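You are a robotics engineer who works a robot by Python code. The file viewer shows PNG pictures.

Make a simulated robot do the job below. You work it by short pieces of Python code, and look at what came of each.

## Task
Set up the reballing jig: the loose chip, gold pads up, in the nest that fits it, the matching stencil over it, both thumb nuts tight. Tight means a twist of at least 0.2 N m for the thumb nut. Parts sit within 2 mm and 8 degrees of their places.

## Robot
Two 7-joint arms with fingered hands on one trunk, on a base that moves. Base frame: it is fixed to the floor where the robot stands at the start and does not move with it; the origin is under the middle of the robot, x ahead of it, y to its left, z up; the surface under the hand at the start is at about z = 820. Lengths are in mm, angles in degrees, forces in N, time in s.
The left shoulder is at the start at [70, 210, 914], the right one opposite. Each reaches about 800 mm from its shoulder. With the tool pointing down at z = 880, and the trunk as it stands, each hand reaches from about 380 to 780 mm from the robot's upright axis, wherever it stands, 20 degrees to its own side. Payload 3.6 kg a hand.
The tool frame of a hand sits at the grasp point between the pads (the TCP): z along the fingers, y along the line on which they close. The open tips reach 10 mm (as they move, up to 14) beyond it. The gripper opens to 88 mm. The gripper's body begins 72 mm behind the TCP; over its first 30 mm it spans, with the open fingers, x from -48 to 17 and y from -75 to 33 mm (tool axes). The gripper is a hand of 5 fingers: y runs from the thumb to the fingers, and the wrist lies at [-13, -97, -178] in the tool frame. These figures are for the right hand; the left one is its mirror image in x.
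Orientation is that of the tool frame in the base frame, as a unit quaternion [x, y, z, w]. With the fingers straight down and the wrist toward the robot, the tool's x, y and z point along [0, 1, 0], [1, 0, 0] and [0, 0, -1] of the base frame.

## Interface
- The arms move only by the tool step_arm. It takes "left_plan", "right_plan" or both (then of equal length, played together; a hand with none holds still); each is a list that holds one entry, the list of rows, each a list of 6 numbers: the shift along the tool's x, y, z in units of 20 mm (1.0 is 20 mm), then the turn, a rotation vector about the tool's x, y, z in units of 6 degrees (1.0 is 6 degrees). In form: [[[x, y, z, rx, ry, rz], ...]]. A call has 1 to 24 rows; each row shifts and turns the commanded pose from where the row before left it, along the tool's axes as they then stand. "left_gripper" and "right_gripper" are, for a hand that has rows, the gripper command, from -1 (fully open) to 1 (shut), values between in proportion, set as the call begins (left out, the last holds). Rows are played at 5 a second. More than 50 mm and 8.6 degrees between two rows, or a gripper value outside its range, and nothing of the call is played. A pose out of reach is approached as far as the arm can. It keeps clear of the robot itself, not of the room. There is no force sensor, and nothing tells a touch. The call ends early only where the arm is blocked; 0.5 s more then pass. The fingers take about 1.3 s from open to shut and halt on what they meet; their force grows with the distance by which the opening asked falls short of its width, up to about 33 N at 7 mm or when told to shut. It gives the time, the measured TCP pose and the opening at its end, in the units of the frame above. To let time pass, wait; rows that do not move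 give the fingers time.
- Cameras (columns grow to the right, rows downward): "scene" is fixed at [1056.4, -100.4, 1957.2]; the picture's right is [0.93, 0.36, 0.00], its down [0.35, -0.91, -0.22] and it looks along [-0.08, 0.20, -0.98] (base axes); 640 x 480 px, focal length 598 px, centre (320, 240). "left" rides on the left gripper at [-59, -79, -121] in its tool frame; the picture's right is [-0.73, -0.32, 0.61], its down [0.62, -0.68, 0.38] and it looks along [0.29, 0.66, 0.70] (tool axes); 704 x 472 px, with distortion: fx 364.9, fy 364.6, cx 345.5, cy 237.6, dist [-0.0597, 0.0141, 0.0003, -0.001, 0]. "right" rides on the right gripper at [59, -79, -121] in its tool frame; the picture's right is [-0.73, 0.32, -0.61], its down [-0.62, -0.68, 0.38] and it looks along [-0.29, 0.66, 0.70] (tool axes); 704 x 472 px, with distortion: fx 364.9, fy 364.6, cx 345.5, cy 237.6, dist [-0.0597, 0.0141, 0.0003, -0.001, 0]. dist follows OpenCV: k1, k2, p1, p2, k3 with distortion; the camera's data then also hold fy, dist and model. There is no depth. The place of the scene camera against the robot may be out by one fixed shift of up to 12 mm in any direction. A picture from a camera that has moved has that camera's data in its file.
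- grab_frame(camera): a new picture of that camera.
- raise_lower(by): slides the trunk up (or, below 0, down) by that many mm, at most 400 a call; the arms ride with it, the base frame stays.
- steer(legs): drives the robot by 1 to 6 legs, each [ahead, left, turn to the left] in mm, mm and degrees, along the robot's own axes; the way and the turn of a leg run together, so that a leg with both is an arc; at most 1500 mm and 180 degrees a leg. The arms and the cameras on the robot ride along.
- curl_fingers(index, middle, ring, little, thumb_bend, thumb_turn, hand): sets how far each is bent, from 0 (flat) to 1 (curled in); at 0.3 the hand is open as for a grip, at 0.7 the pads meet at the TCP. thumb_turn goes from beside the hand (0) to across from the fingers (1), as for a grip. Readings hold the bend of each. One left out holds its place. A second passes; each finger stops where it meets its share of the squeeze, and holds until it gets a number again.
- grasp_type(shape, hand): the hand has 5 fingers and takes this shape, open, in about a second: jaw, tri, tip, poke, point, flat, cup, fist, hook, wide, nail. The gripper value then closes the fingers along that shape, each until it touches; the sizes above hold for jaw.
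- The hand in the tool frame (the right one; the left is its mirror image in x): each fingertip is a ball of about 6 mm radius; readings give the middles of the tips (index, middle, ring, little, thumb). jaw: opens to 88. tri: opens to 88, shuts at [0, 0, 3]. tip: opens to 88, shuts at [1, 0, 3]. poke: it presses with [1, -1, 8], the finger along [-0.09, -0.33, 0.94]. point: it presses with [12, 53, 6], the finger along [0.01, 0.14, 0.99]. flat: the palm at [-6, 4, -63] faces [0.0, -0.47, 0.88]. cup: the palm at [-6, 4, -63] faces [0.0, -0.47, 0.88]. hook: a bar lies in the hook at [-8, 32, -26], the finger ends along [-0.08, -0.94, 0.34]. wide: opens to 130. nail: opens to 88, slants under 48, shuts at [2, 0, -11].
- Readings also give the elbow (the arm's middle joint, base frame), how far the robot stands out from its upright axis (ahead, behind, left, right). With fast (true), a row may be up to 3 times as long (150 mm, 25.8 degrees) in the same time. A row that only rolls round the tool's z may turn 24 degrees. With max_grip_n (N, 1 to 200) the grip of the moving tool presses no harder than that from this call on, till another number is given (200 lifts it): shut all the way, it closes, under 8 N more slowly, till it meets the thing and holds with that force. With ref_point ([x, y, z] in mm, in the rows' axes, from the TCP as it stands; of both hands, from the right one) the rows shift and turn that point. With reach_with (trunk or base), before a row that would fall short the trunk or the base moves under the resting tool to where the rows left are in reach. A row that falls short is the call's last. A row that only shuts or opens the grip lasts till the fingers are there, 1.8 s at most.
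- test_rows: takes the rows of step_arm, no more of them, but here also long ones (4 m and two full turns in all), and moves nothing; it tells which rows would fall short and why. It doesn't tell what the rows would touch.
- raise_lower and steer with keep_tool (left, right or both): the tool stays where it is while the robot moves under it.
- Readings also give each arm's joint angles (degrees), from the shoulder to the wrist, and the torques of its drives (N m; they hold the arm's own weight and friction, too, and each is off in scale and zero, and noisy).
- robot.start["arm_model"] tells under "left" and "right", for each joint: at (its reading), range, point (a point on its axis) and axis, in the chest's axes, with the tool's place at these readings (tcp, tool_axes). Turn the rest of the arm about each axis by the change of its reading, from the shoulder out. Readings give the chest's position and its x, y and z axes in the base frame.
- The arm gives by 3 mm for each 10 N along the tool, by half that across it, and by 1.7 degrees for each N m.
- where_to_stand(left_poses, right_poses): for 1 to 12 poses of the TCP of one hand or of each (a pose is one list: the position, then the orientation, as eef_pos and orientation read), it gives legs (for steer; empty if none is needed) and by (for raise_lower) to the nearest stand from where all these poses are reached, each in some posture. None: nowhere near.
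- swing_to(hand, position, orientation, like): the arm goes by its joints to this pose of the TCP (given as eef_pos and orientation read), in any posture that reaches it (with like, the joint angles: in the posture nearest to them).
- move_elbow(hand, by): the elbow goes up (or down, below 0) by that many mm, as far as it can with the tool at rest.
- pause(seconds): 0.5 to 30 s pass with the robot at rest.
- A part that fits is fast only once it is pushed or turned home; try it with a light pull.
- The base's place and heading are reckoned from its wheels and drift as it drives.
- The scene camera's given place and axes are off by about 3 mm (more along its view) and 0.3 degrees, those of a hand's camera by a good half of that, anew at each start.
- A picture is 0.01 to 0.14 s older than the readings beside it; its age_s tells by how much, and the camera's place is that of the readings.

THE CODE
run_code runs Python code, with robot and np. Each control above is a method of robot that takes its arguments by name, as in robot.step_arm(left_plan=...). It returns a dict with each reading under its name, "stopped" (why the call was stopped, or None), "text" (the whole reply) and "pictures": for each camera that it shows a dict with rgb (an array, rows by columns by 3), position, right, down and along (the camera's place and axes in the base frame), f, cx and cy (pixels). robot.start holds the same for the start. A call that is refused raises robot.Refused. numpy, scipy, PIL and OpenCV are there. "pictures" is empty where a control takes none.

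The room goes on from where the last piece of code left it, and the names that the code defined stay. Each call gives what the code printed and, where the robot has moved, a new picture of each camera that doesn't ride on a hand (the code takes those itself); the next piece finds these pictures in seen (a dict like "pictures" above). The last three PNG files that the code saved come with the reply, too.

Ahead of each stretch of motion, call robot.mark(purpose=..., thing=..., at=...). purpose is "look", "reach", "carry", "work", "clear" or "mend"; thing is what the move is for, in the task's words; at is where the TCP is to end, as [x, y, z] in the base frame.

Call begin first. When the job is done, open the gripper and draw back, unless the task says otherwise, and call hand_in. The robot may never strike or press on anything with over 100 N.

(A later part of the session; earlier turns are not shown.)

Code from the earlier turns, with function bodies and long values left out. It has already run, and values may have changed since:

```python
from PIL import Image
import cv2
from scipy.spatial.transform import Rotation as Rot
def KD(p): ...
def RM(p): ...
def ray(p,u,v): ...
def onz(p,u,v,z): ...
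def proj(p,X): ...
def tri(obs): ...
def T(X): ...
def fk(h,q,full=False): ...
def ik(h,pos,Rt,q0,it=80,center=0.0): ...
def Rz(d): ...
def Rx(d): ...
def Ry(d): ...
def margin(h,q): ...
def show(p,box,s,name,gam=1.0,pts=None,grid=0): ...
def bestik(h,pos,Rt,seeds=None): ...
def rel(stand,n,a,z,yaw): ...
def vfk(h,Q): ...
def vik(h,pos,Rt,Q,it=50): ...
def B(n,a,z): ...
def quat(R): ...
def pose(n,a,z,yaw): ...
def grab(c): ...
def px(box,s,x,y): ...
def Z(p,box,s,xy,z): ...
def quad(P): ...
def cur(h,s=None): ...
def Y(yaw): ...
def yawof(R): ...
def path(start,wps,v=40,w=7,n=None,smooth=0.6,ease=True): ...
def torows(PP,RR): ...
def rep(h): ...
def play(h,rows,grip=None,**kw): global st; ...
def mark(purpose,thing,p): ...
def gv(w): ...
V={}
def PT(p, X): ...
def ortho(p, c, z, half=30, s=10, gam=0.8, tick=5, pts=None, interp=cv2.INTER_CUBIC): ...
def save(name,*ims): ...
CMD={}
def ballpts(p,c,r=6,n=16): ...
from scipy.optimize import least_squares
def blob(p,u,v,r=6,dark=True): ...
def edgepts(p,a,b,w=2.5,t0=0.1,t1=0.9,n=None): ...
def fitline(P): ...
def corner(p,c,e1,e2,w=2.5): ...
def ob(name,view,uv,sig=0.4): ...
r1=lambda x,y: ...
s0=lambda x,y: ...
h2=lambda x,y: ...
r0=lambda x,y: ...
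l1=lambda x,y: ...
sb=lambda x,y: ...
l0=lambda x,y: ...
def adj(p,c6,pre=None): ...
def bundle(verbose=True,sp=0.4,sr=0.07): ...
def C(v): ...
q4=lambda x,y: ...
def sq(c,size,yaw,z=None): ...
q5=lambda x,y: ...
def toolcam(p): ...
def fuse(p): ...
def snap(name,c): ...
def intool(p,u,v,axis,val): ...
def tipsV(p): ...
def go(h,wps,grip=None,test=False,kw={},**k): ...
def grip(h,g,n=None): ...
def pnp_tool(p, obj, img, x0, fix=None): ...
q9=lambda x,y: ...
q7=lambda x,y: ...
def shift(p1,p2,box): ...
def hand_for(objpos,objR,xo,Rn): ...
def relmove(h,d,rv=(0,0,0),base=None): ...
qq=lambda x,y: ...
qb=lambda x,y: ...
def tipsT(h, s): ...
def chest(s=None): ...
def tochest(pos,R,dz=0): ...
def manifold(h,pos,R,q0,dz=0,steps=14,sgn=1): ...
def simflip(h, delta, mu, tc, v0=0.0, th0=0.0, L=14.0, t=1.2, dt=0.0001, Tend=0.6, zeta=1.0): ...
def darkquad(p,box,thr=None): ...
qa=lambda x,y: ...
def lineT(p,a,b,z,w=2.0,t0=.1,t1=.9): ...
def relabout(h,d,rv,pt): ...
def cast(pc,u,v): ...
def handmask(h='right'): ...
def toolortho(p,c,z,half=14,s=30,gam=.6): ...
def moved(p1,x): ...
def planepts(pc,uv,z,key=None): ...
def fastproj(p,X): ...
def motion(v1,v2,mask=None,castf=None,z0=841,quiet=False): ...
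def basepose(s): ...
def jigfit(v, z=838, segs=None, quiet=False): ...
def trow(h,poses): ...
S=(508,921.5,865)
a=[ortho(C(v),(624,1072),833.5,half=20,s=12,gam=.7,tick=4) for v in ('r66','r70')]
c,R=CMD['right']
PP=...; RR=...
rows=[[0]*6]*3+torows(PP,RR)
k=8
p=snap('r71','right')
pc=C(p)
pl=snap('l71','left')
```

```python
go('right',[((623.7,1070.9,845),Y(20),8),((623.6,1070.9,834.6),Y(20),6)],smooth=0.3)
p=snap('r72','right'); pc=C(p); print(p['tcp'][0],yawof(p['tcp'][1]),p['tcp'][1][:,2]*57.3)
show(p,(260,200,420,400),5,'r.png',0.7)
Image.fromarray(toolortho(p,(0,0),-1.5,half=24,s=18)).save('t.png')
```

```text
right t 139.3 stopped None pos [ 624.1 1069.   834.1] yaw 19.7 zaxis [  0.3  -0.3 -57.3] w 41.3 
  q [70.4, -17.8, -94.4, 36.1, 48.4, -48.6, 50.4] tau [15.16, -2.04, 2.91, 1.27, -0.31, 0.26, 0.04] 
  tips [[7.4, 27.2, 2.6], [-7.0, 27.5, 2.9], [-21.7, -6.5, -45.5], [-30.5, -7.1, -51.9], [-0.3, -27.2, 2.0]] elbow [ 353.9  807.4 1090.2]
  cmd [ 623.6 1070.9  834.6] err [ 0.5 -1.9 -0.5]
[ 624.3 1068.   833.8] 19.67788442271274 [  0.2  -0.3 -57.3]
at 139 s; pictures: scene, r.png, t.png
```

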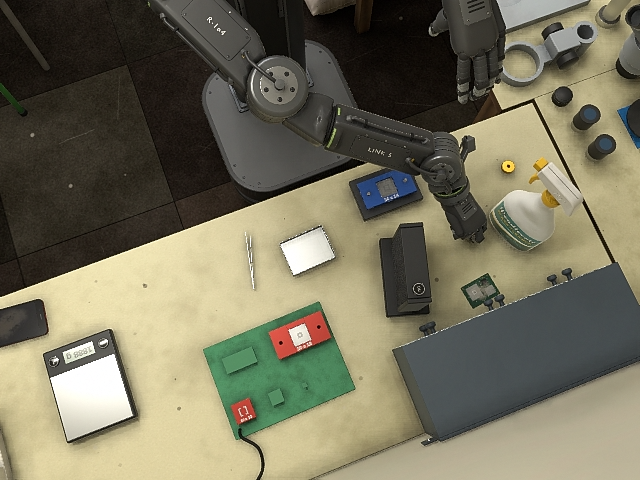

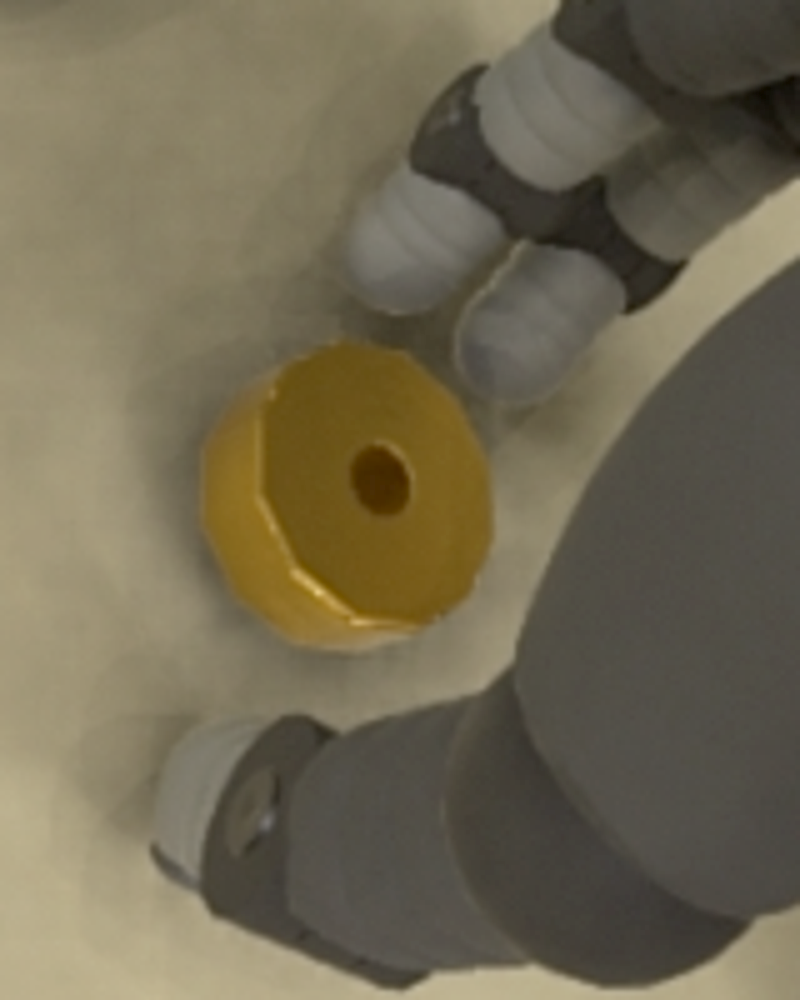

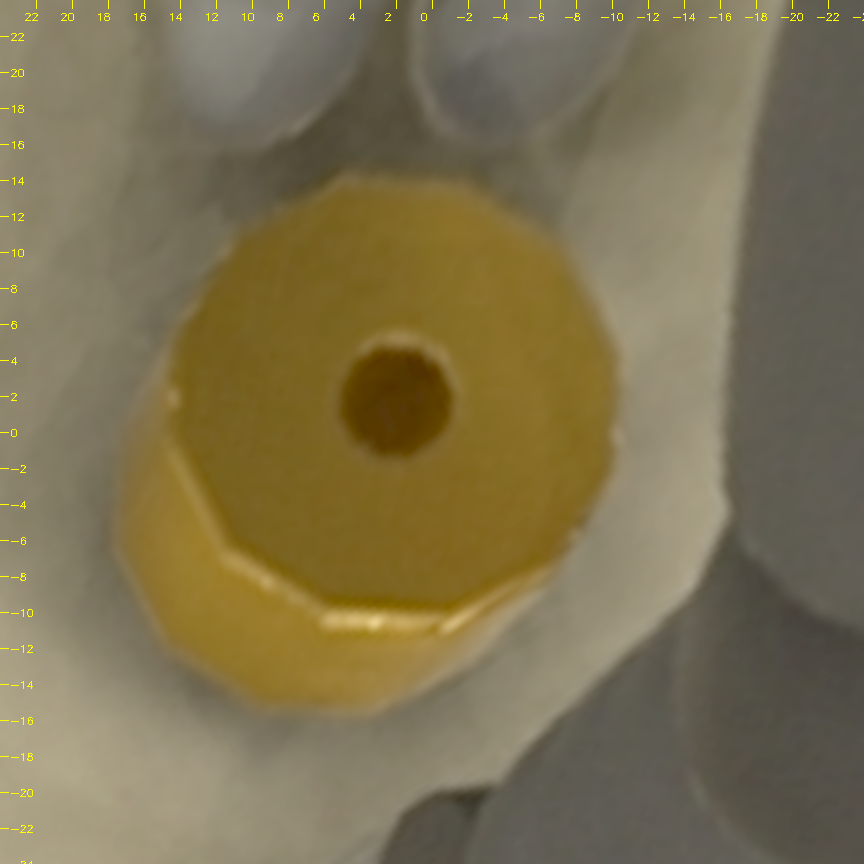

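```python
tgt=relmove('right',(1.7,0.4,0.6))
PP,RR=path(CMD['right'],[tgt],n=2,ease=False)
play('right',torows(PP,RR)+[[0]*6]*5,1,max_grip_n=10); CMD['right']=tgt
p=snap('r73','right'); pc=C(p); print(p['tcp'][0],yawof(p['tcp'][1]),p['tcp'][1][:,2]*57.3)
show(p,(260,200,420,400),5,'r.png',0.7)
Image.fromarray(toolortho(p,(0,0),-2,half=24,s=18)).save('t.png')
```

```text
right t 141.8 stopped None pos [ 624.2 1071.5  833.1] yaw 19.8 zaxis [  0.2  -0.2 -57.3] w 17.4 
  q [70.3, -18.5, -94.2, 35.1, 48.6, -48.4, 49.9] tau [15.07, -2.4, 2.98, 0.96, -0.24, 0.36, -0.01] 
  tips [[6.4, 14.3, 4.4], [-8.4, 11.5, 3.3], [-21.4, -6.2, -53.6], [-30.0, -4.9, -58.6], [-0.1, -16.3, 1.8]] elbow [ 352.   810.8 1091.6]
[ 624.2 1071.3  833.7] 19.799944637226254 [  0.2  -0.2 -57.3]
at 142 s; pictures: scene, r.png, t.png
```

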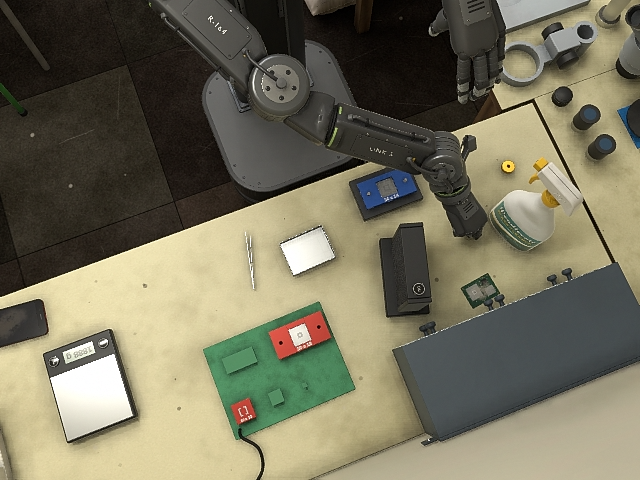

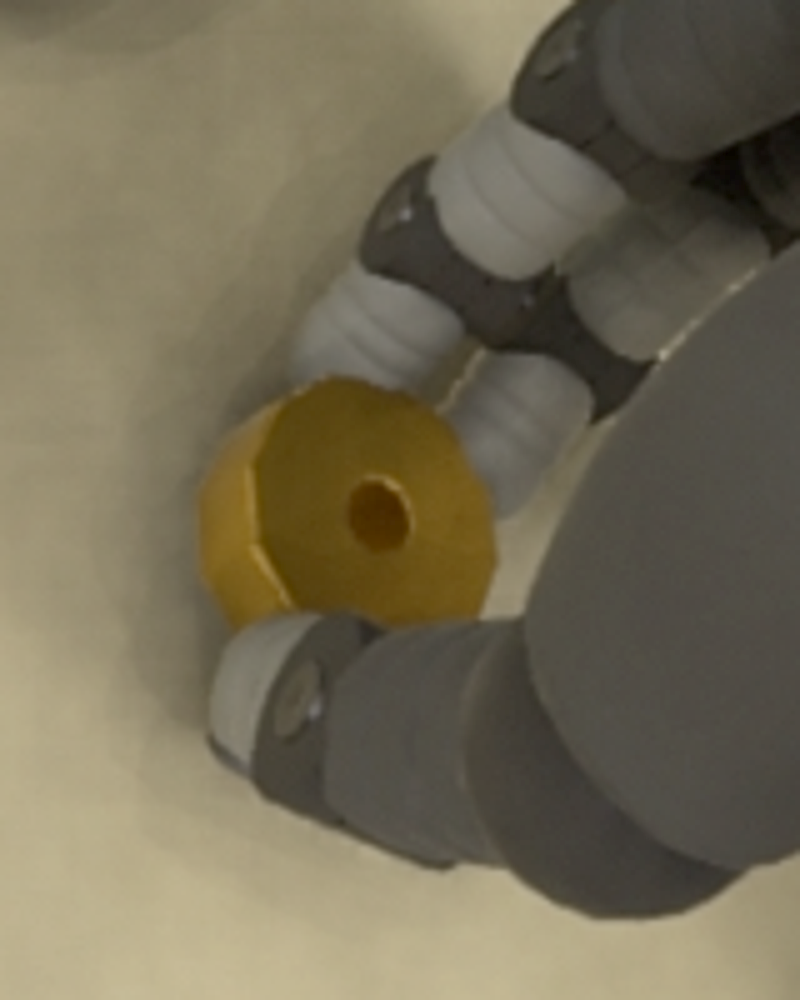

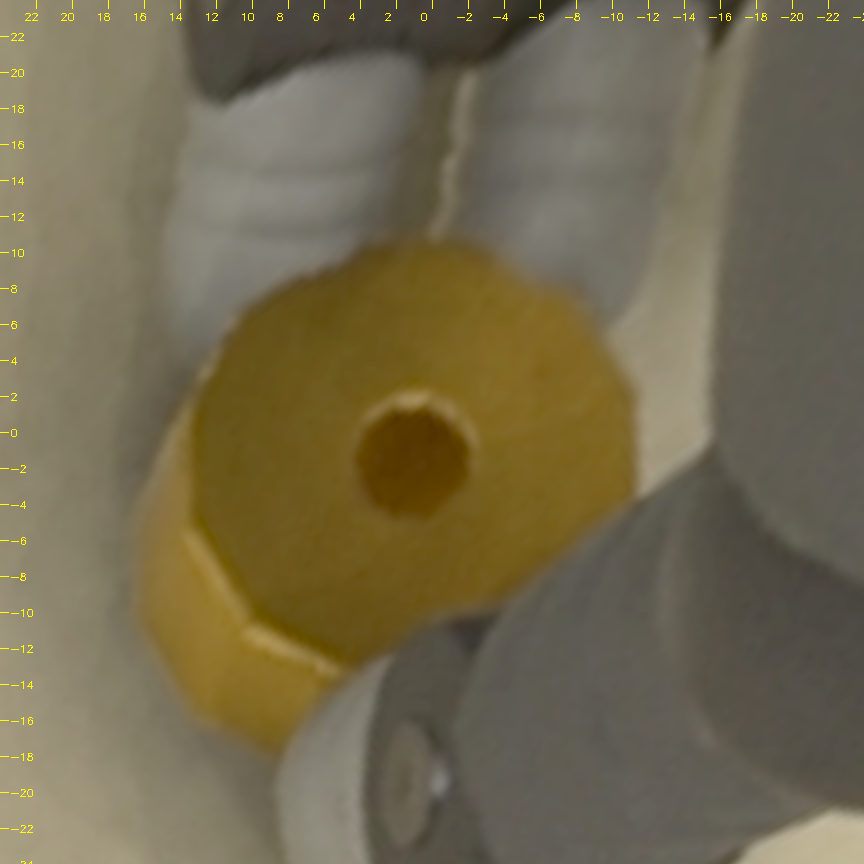

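```python
mark('carry','thumb nut',(508,921.5,875))
c,R=CMD['right']
wp=[(c+np.array([0,0,22]),R,9),((575,1050,890),Y(28),25),((515,985,900),Y(70),25),((508,925,898),Y(115),25),((507.8,921.8,891),Y(120),8)]
go('right',wp,w=8,smooth=0.5,test=True)
print(path(CMD['right'],wp,w=8,smooth=0.5)[0].round(0))
```

```text
19 ['every row is in reach', 'right fingertips at the last pose, as now bent (base frame): [[1022.0, 257.0, 886.0], [1035.0, 250.0, 887.0], [1042.0, 229.0, 943.0], [1052.0, 227.0, 948.0], [1019.0, 225.0, 888.0]]']
[[ 623. 1073.  834.]
 [ 623. 1073.  836.]
 [ 623. 1073.  843.]
 [ 623. 1072.  852.]
 [ 613. 1068.  863.]
 [ 595. 1059.  876.]
 [ 577. 1050.  887.]
 [ 564. 1038.  892.]
 [ 553. 1026.  894.]
 [ 541. 1014.  896.]
 [ 530. 1001.  897.]
 [ 520.  989.  899.]
 [ 514.  978.  900.]
 [ 513.  967.  899.]
 [ 512.  957.  899.]
 [ 510.  946.  899.]
 [ 509.  936.  898.]
 [ 508.  927.  897.]
 [ 508.  923.  893.]
 [ 508.  922.  891.]]
at 142 s; pictures: scene
```

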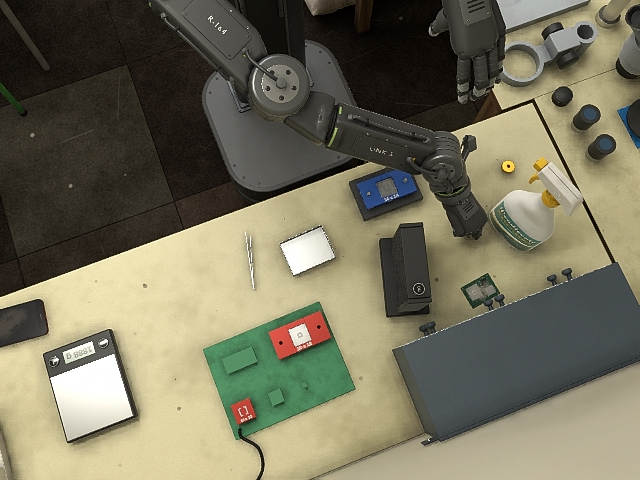

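```python
go('right',wp,w=8,smooth=0.5)
p=snap('r74','right'); pc=C(p); print(p['tcp'][0],yawof(p['tcp'][1]),p['tcp'][1][:,2]*57.3)
Image.fromarray(p['rgb']).save('r.png')
Image.fromarray(toolortho(p,(3,-5),-2,half=24,s=18)).save('t.png')
save('o.png',ortho(pc,(509,960),852,half=75,s=7,gam=.7,tick=10))
```

```text
right t 146.6 stopped None pos [507.4 920.7 890.5] yaw 119.8 zaxis [ -0.1  -0.4 -57.3] w 17.0 
  q [73.9, 17.6, -85.7, 73.4, 110.2, -70.8, -71.5] tau [15.71, -0.66, 5.55, 1.27, 0.49, 0.16, 0.02] 
  tips [[7.9, 14.2, 3.8], [-8.4, 11.5, 3.3], [-20.7, -3.7, -54.7], [-31.2, -5.5, -59.6], [-0.1, -16.3, 1.8]] elbow [ 378.1  615.7 1101.7]
  cmd [507.8 921.8 891. ] err [-0.4 -1.1 -0.5]
[507.  920.6 890.9] 119.79281709279321 [ -0.1  -0.4 -57.3]
at 147 s; pictures: scene, r.png, t.png, o.png
```

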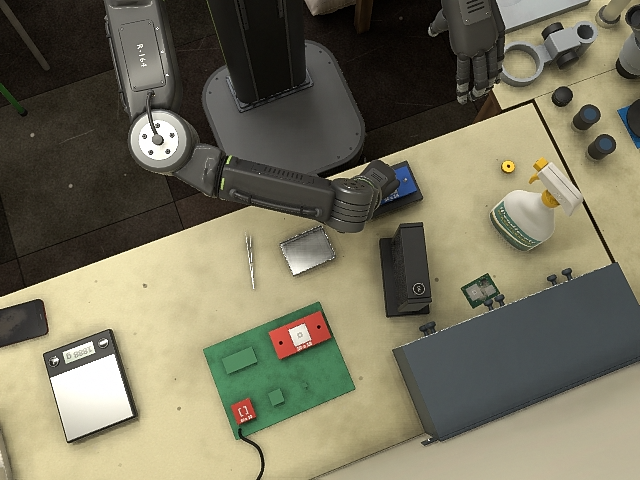

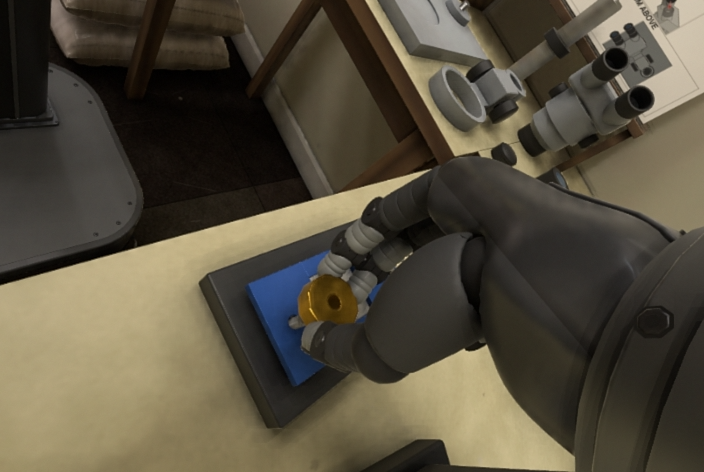

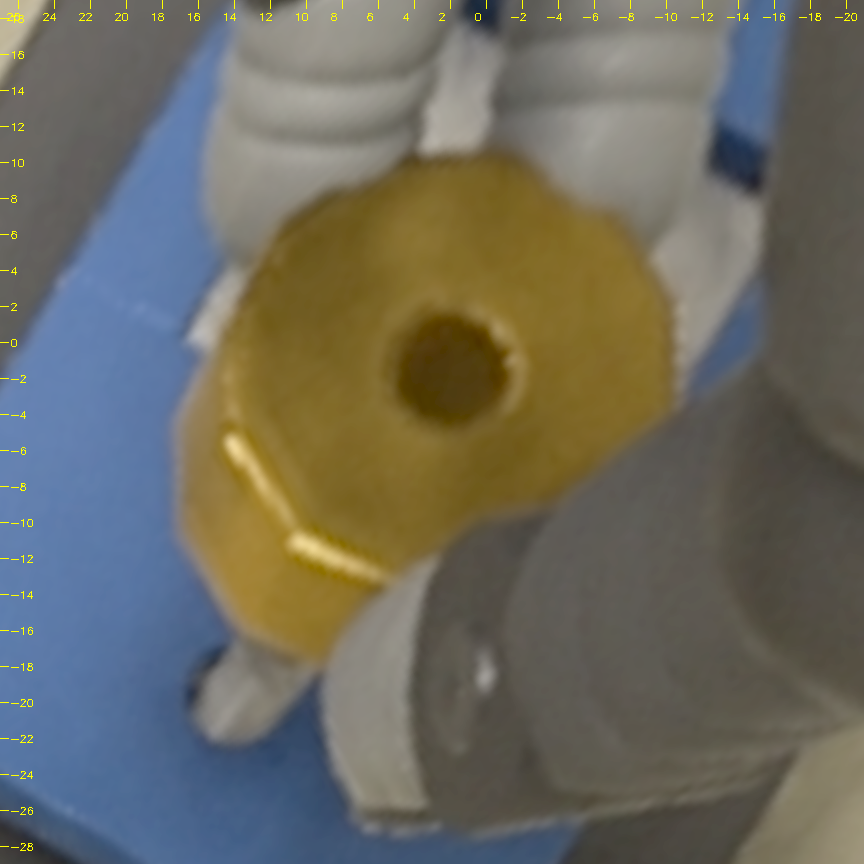

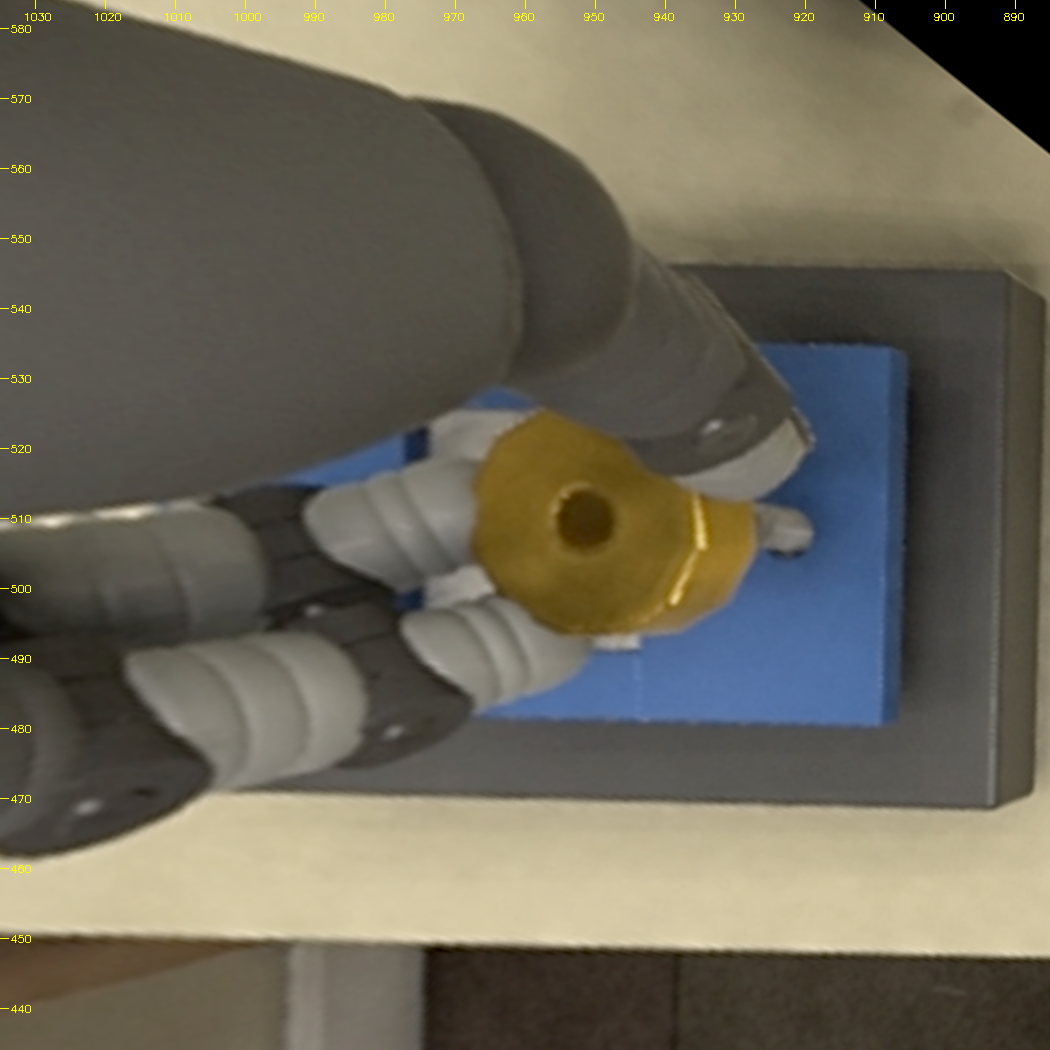

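```python
HN,HA=41.72,61.5
segsR=[((HN,-HA+3),(HN,-HA+32)),((-HN,-HA+3),(-HN,10)),((-HN+3,-HA),(HN-3,-HA))]
xj,xt=jigfit('r74',z=839,segs=segsR)
pp,R=p['tcp']
def studs(xj): 
    Q=Rz(xj[2])[:2,:2]; return [np.array(xj[:2])+Q@np.array([0.2,s*38.05]) for s in (1,-1)]
sR=studs(xj)[1]; print('stud R',sR,'in tool (tip)',R.T@(np.r_[sR,xj[3]+23.2]-pp))
save('o.png',ortho(pc,(508,915),xj[3]+13,half=30,s=16,gam=.7,tick=4,pts=[sR]))
def nutfit(v,Rv=12.8,H=8.5,x0=(1.5,-1.3,-2,0,0,0),tilt=True,show_=True,w0=3):
    p=V[v]; pc=C(p); pp,R=p['tcp']
    def vert(x,k,z): 
        a=np.radians(30*k); X=np.array([Rv*np.cos(a),Rv*np.sin(a),z])
        return pp+R@(Rot.from_rotvec(np.radians([x[3],x[4],0])).as_matrix()@Rot.from_rotvec([0,0,np.radians(x[5])]).as_matrix()@X+x[:3])
    return vert
b=(290,262,370,342); show(p,b,12,'r.png',0.7,grid=10);
```

```text
r74 jig [509.06, 959.33, -1.27, 838.96] in tool [-21.26, 32.86, 51.72] rel yaw -121.06 med 0.021
stud R [508.4 921.3] in tool (tip) [-1.7  0.1 28.8]
at 147 s; pictures: o.png, r.png
```

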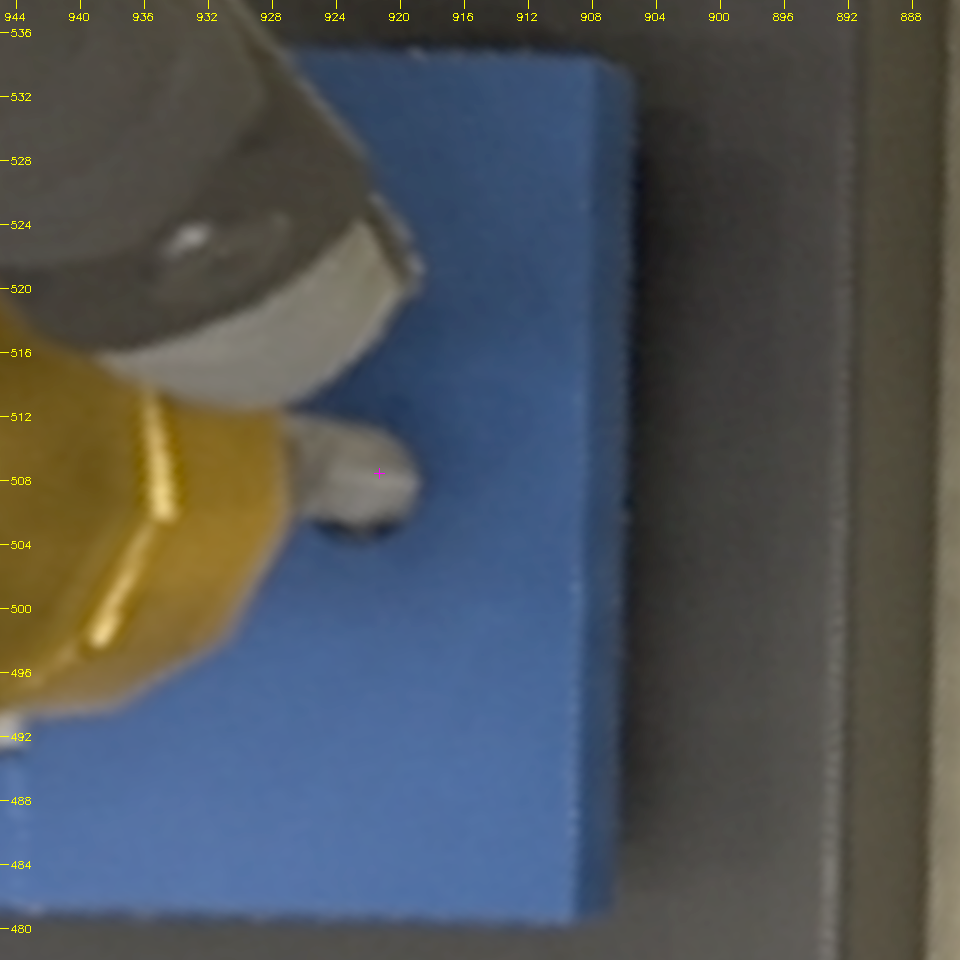

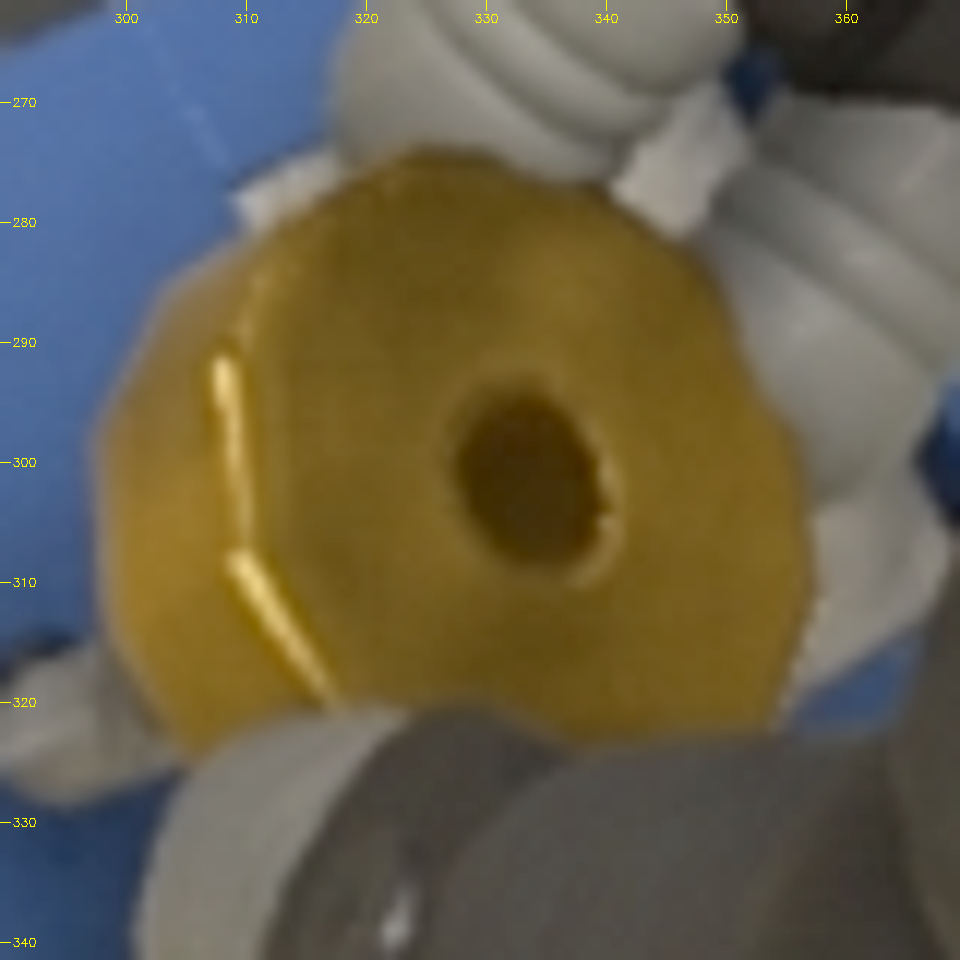

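```python
t1=relmove('right',(-3.5,1.6,9)); t2=relmove('right',(-3.5,1.6,14.0))
go('right',[t1,t2],v=5,smooth=0.3)
def look(v,cam='right',segs=segsR):
    p=snap(v,cam); print(p['tcp'][0],'yaw %.1f'%yawof(p['tcp'][1]),p['tcp'][1][:,2]*57.3)
    return p
p=look('r75')
xj,xt=jigfit('r75',z=839,segs=segsR); pp,R=p['tcp']
sR=studs(xj)[1]+[0,0.5]; print('stud R',sR,'in tool (tip)',(R.T@(np.r_[sR,xj[3]+23.2]-pp)).round(2).tolist())
Image.fromarray(toolortho(p,(3,-5),-2,half=24,s=18)).save('t.png')
```

```text
right t 147.8 stopped None pos [511.  924.4 877.1] yaw 119.8 zaxis [ -0.1  -0.4 -57.3] w 17.0 
  q [72.7, 16.0, -85.7, 70.4, 109.7, -70.6, -73.3] tau [14.76, 0.45, 5.34, 1.77, 0.43, 0.22, 0.05] 
  tips [[7.9, 14.2, 3.8], [-8.4, 11.5, 3.3], [-20.7, -3.7, -54.7], [-31.2, -5.5, -59.6], [-0.1, -16.3, 1.8]] elbow [ 377.5  628.1 1097.1]
  cmd [510.  924.9 877. ] err [ 1.  -0.5  0.1]
[511.2 923.5 877.3] yaw 119.8 [ -0.1  -0.3 -57.3]
r75 jig [508.77, 958.71, -1.19, 838.59] in tool [-15.6, 31.84, 38.56] rel yaw -120.99 med 0.023
stud R [508.2 921.2] in tool (tip) [3.68, -0.52, 15.56]
at 148 s; pictures: scene, t.png
```

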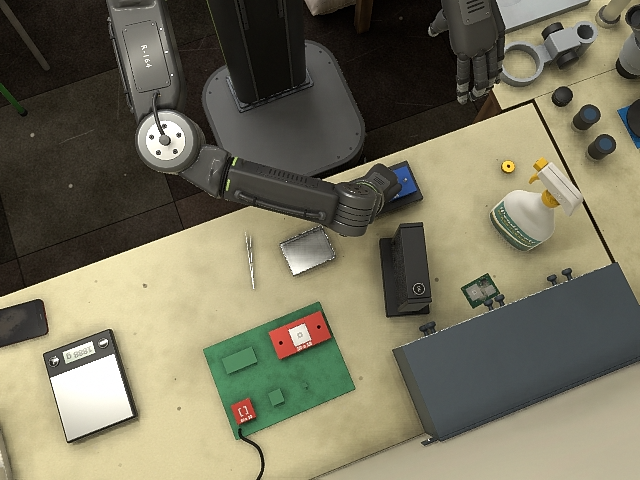

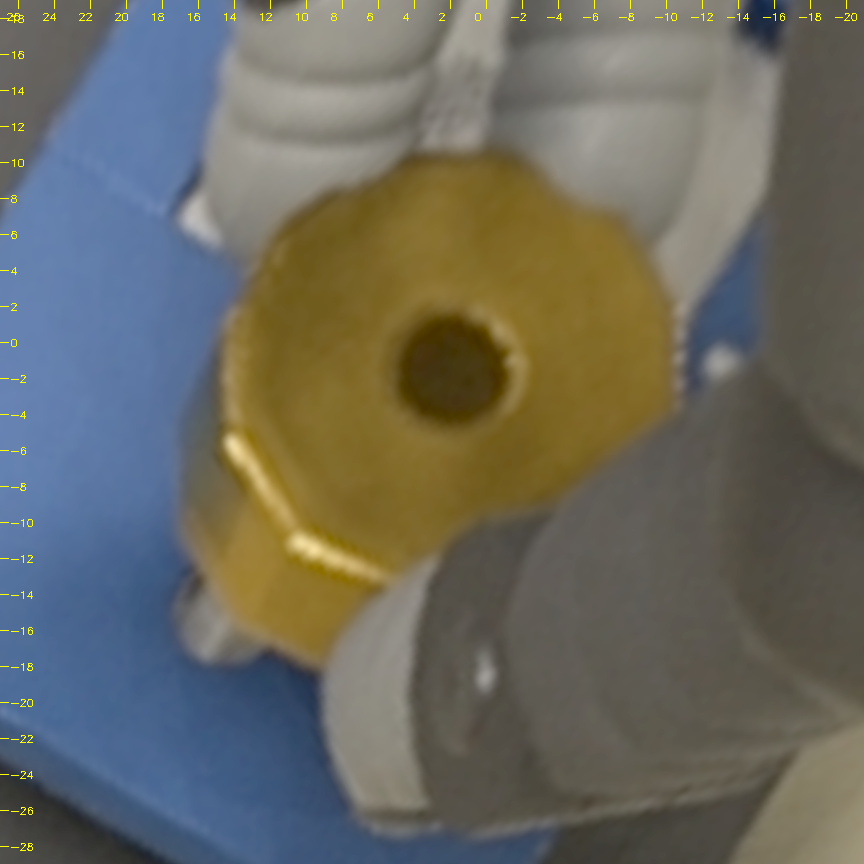

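```python
go('right',[relmove('right',(1.7,0.5,1.6))],v=1.5)
def studin(v,k=1,off=(0,0.5),segs=None):
    xj,xt=jigfit(v,z=839,segs=segs or segsR); pp,R=V[v]['tcp']
    s=studs(xj)[k]+np.array(off); t=R.T@(np.r_[s,xj[3]+23.2]-pp); print('stud',s,'tip in tool',t.round(2).tolist()); return t
p=look('r76'); studin('r76')
Image.fromarray(toolortho(p,(3,-5),-2,half=24,s=18)).save('t.png')
```

```text
right t 148.7 stopped None pos [511.1 923.  874.9] yaw 119.8 zaxis [ -0.1  -0.4 -57.3] w 17.0 
  q [72.5, 16.3, -85.7, 70.6, 109.6, -70.4, -73.3] tau [14.97, -0.48, 5.46, 1.24, 0.51, 0.1, -0.02] 
  tips [[7.9, 14.2, 3.8], [-8.4, 11.5, 3.3], [-20.7, -3.7, -54.7], [-31.2, -5.5, -59.6], [-0.1, -16.3, 1.8]] elbow [ 376.9  628.5 1094.5]
  cmd [508.3 924.5 875.4] err [ 2.8 -1.5 -0.5]
[510.8 922.3 875.1] yaw 119.8 [ -0.1  -0.4 -57.3]
r76 jig [509.39, 958.57, -1.2, 837.95] in tool [-16.9, 32.34, 36.89] rel yaw -120.96 med 0.024
stud [508.8 921. ] tip in tool [2.36, -0.07, 13.94]
at 149 s; pictures: scene, t.png
```

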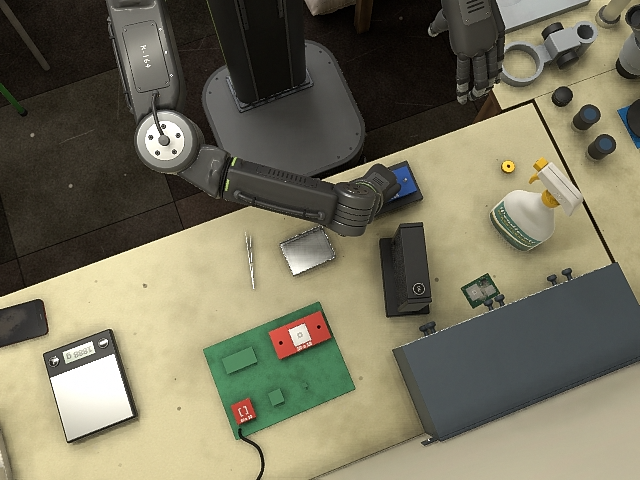

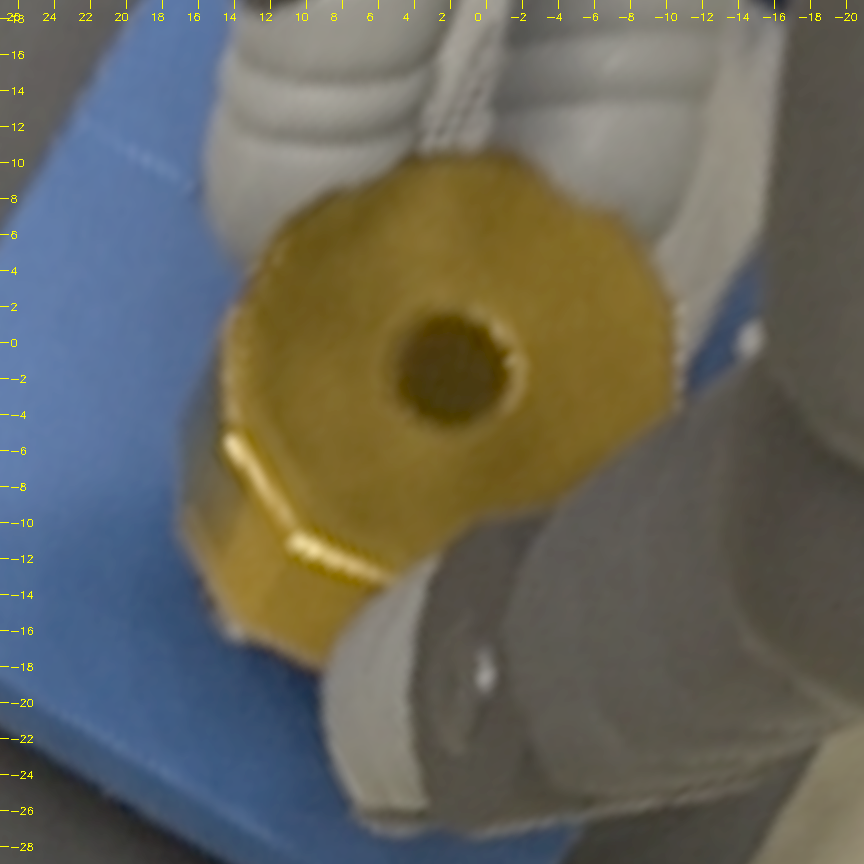

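```python
go('right',[relmove('right',(0.7,0.8,0.6)),relmove('right',(0.7,0.8,3.4))],v=1.5,smooth=0.2)
p=look('r77'); studin('r77'); print(shift(V['r76'],p,(315,285,350,318)))
Image.fromarray(toolortho(p,(3,-5),-2,half=24,s=18)).save('t.png')
```

```text
right t 149.9 stopped None pos [510.4 923.5 872.1] yaw 119.8 zaxis [ -0.1  -0.4 -57.3] w 16.5 
  q [72.2, 16.1, -85.8, 70.6, 109.4, -70.2, -73.3] tau [14.33, -0.01, 5.0, 1.85, 0.44, 0.3, -0.05] 
  tips [[7.9, 14.2, 3.8], [-8.2, 13.8, 4.8], [-20.7, -3.7, -54.7], [-31.2, -5.5, -59.6], [-0.1, -16.3, 1.8]] elbow [ 375.7  627.1 1094.1]
  cmd [507.3 924.9 872. ] err [ 3.1 -1.3  0.1]
[510.4 923.9 872.9] yaw 119.8 [ -0.1  -0.3 -57.3]
r77 jig [510.05, 958.9, -1.2, 838.35] in tool [-17.28, 30.69, 34.29] rel yaw -120.99 med 0.023
stud [509.5 921.4] tip in tool [2.0, -1.69, 11.32]
([0.949999988079071, -0.25999999046325684], 0.945)
at 150 s; pictures: scene, t.png
```

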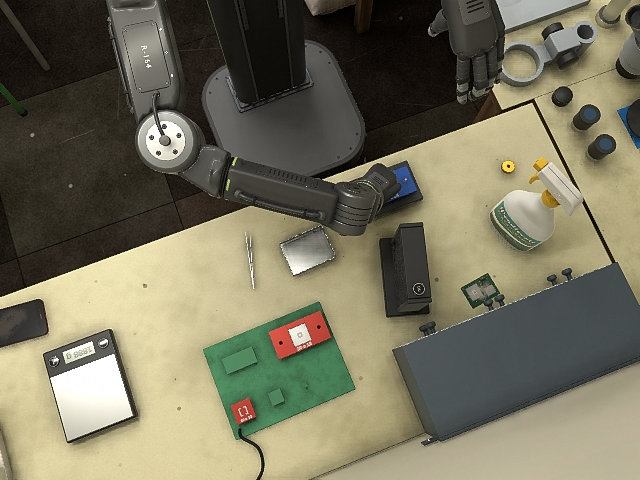

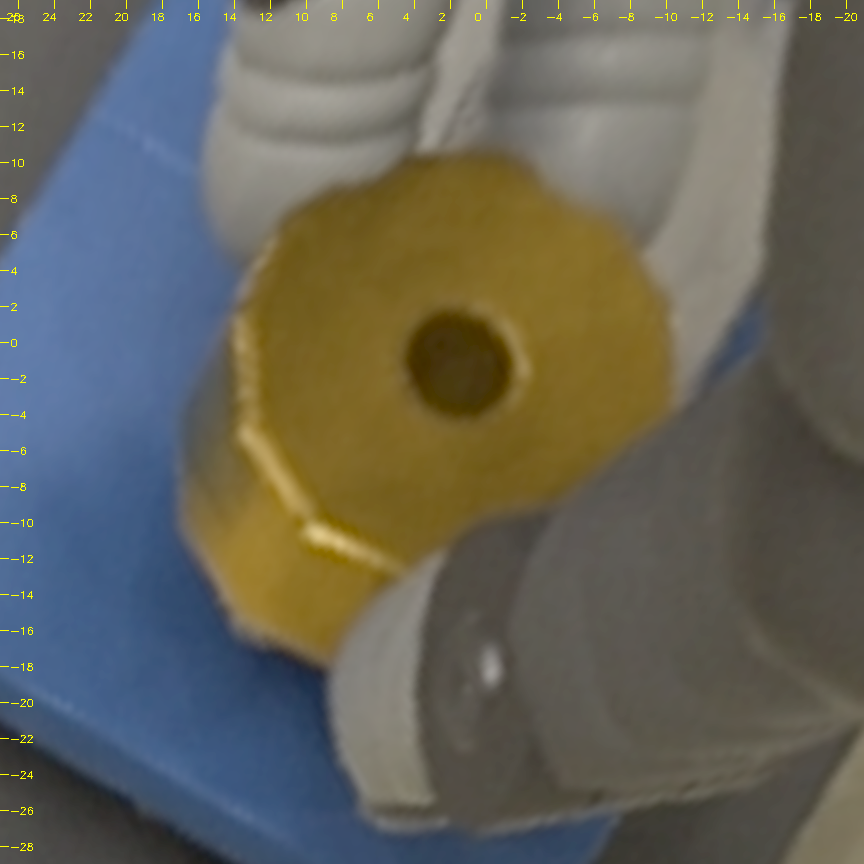

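```python
def goldmask(p):
    im=p['rgb'].astype(float); r,g,b=im[...,0],im[...,1],im[...,2]
    return (r-b)/(r+g+b+10)
def nutpose(v,x0,Rv=12.8,H=9.4,top=(),bot=(),zs=0.7,draw=None,free=False,w=2.0):
    # 12-gon head; top/bot: indices k of edges (k,k+1) to use
    p=V[v]; pc=C(p); pp,R=p['tcp']
    def W(x,L,Rv_=None):
        Q=Rot.from_rotvec(np.radians([x[3],x[4],0])).as_matrix()@Rot.from_rotvec([0,0,np.radians(x[5])]).as_matrix()
        return PT(pc,pp+(np.array(L,float)@Q.T+x[:3])@R.T)
    def ver(x,k,b): 
        r=x[6]; return [r*np.cos(np.radians(30*k)),r*np.sin(np.radians(30*k)),x[7]*b]
    x=np.r_[x0,Rv,H].astype(float); xp=x.copy()
    u,v_=W(x,[[0,0,0]])[0]; 
    g=p['rgb'].astype(float).sum(2)
    for _ in range(4):
        x0_,y0_=int(round(u)),int(round(v_)); r=11; w_=g[y0_-r:y0_+r+1,x0_-r:x0_+r+1]; yy,xx=np.mgrid[y0_-r:y0_+r+1,x0_-r:x0_+r+1]
        d=np.hypot(xx-u,yy-v_); lo=np.median(w_[d<3]); bg=np.percentile(w_[(d>9.5)&(d<11)],25)
        m=np.clip(((bg-w_)/(bg-lo)-0.35)/0.3,0,1)*(d<9.5); u,v_=(m*xx).sum()/m.sum(),(m*yy).sum()/m.sum()
    hole=np.array([u,v_]); x[:2]=intool(pc,u,v_,2,x[2])[:2]
    ed=[(k,0) for k in top]+[(k,1) for k in bot]
    for ww in (w+1,w,w):
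        E=[edgepts(pc,*W(x,[ver(x,k,b),ver(x,k+1,b)]),w=ww,t0=0.2,t1=0.8,n=5) for k,b in ed]
        def res(x):
            r=[(W(x,[[0,0,0]])[0]-hole)/0.15]
            for (k,b),e in zip(ed,E):
                if len(e)==0: continue
                a,c=W(x,[ver(x,k,b),ver(x,k+1,b)]); d=(c-a)/np.linalg.norm(c-a); r.append((e-a)@np.array([-d[1],d[0]])/0.4)
            r.append([(x[2]-xp[2])/zs,x[3]/15,x[4]/15,(x[6]-Rv)/(1 if free else .01),(x[7]-H)/(3 if free else .01)])
            if free: r.append([(x[3]-xp[3])/.05,(x[4]-xp[4])/.05])
            return np.concatenate(r)
        s=least_squares(res,x,loss='soft_l1'); x=s.x
    sd=np.sqrt(np.diag(np.linalg.inv(s.jac.T@s.jac)))
    Q=Rot.from_rotvec(np.radians([x[3],x[4],0])).as_matrix()
    print(v,'nut',x.round(2).tolist(),'sd',sd[:6].round(2).tolist(),'mouth',(x[:3]+Q@[0,0,14]).round(2).tolist(),'hole px',hole.round(2).tolist())
    if draw:
        b=(int(u)-45,int(v_)-38,int(u)+35,int(v_)+42); a=show(p,b,9,None,0.7)
        for bb,col in ((0,(255,0,255)),(1,(0,255,255))):
            P=W(x,[ver(x,k,bb) for k in range(12)]); P=((P+.5-b[:2])*9-.5)
            for k,q in enumerate(P): cv2.drawMarker(a,tuple(int(t) for t in q),col,cv2.MARKER_CROSS,7,1); cv2.putText(a,str(k),(int(q[0])+3,int(q[1])-3),0,0.35,col,1)
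        for e in E:
            for q in (e+.5-b[:2])*9-.5 if len(e) else []: cv2.circle(a,(int(q[0]),int(q[1])),1,(255,0,0),-1)
        return x,a
    return x
x72,a1=nutpose('r72',(2,1.7,-1,0,0,18),top=(1,2,3,4,5,6),bot=(8,9,10),zs=0.01,draw=1,free=True)
x74,a2=nutpose('r74',(1.6,-1.1,-1.5,0,0,12),Rv=x72[6],H=x72[7],top=(5,),bot=(9,10,11),draw=1)
save('t.png',a1,a2)
```

```text
r72 nut [1.84, 1.95, -1.0, -0.0, 0.0, 16.41, 12.95, 8.38] sd [0.07, 0.07, 0.01, 0.05, 0.05, 1.46] mouth [1.84, 1.95, 13.0] hole px [335.51, 295.85]
r74 nut [1.52, -1.03, -0.91, 1.71, -2.18, 14.93, 12.95, 8.39] sd [0.21, 0.3, 0.5, 8.67, 1.1, 4.48] mouth [0.99, -1.44, 13.07] hole px [333.57, 301.71]
at 150 s; pictures: t.png
```

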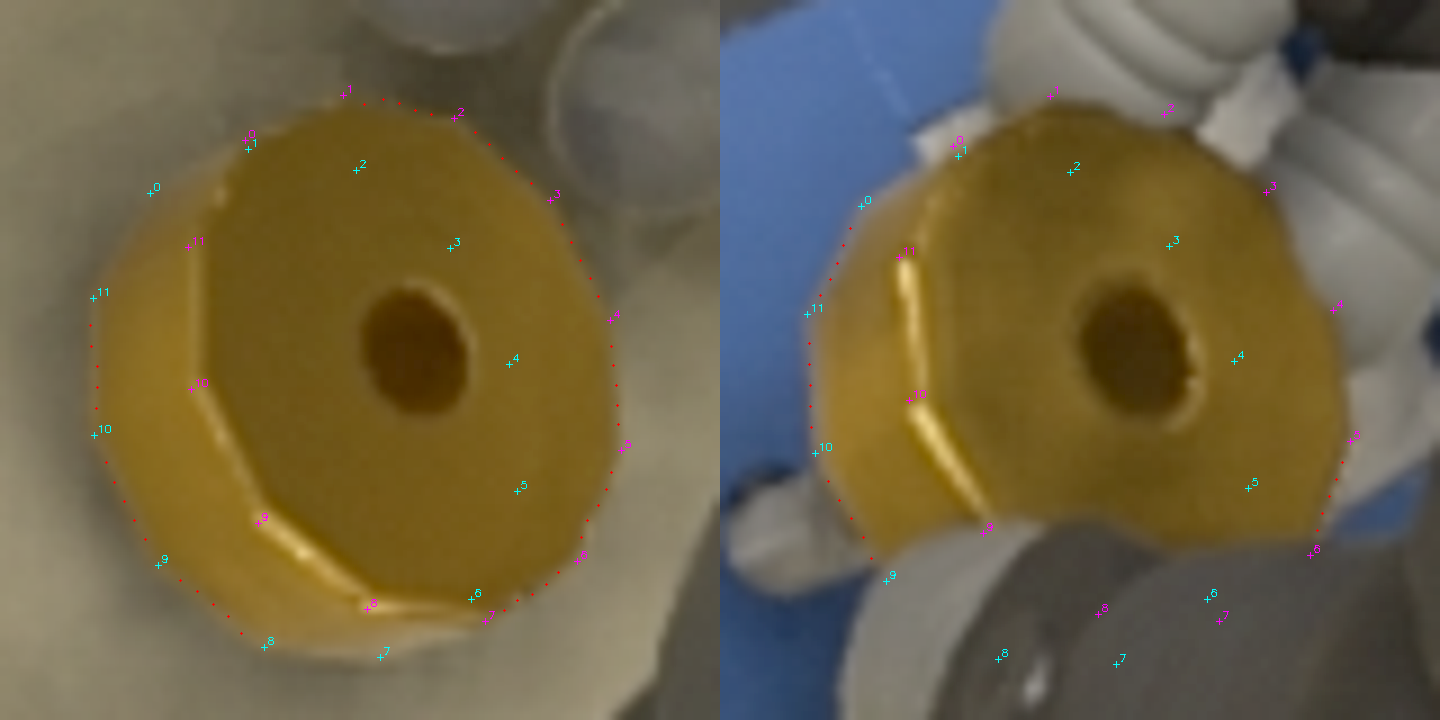

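```python
from scipy.ndimage import map_coordinates, gaussian_filter1d
def ridge(p,a,b,w=2.5,n=6):
    a=np.array(a);b=np.array(b);d=(b-a)/np.linalg.norm(b-a);nr=np.array([-d[1],d[0]]);g=p['rgb'].astype(float).sum(2);s=np.arange(-w,w+.01,.1);o=[]
    for t in np.linspace(.2,.8,n):
        c=a+(b-a)*t;q=c+s[:,None]*nr;pr=gaussian_filter1d(map_coordinates(g,[q[:,1],q[:,0]],order=3),4);o.append(c+s[pr.argmax()]*nr)
    return np.array(o)
for v in ('r74','r76','r77'):
    x,a=nutpose(v,(1.6,-1.1,-1.2,0,0,15),Rv=12.95,H=8.4,top=(5,),bot=(9,10,11) if v=='r74' else (9,10),draw=1)
    if v=='r76': a1=a
save('t.png',a1,a)
im=[show(V[v],(290,262,370,342),8,None,0.7) for v in ('r76','r77')]
Image.fromarray(np.dstack([im[0][...,0],im[1][...,0],im[1][...,0]])).save('o.png')
```

```text
r74 nut [1.45, -0.93, -0.77, 1.72, -2.27, 14.68, 12.95, 8.4] sd [0.2, 0.29, 0.48, 8.59, 1.08, 4.44] mouth [0.9, -1.35, 13.22] hole px [333.57, 301.71]
r76 nut [1.98, -1.68, -1.93, 2.69, -4.37, 15.93, 12.95, 8.4] sd [0.31, 0.42, 0.69, 8.85, 1.78, 5.74] mouth [0.92, -2.34, 12.02] hole px [333.62, 301.75]
r77 nut [1.76, -1.62, -2.35, -2.02, 3.63, 6.07, 12.95, 8.4] sd [0.38, 0.53, 0.86, 11.36, 2.09, 6.04] mouth [2.64, -1.12, 11.61] hole px [334.68, 301.64]
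at 150 s; pictures: t.png, o.png
```

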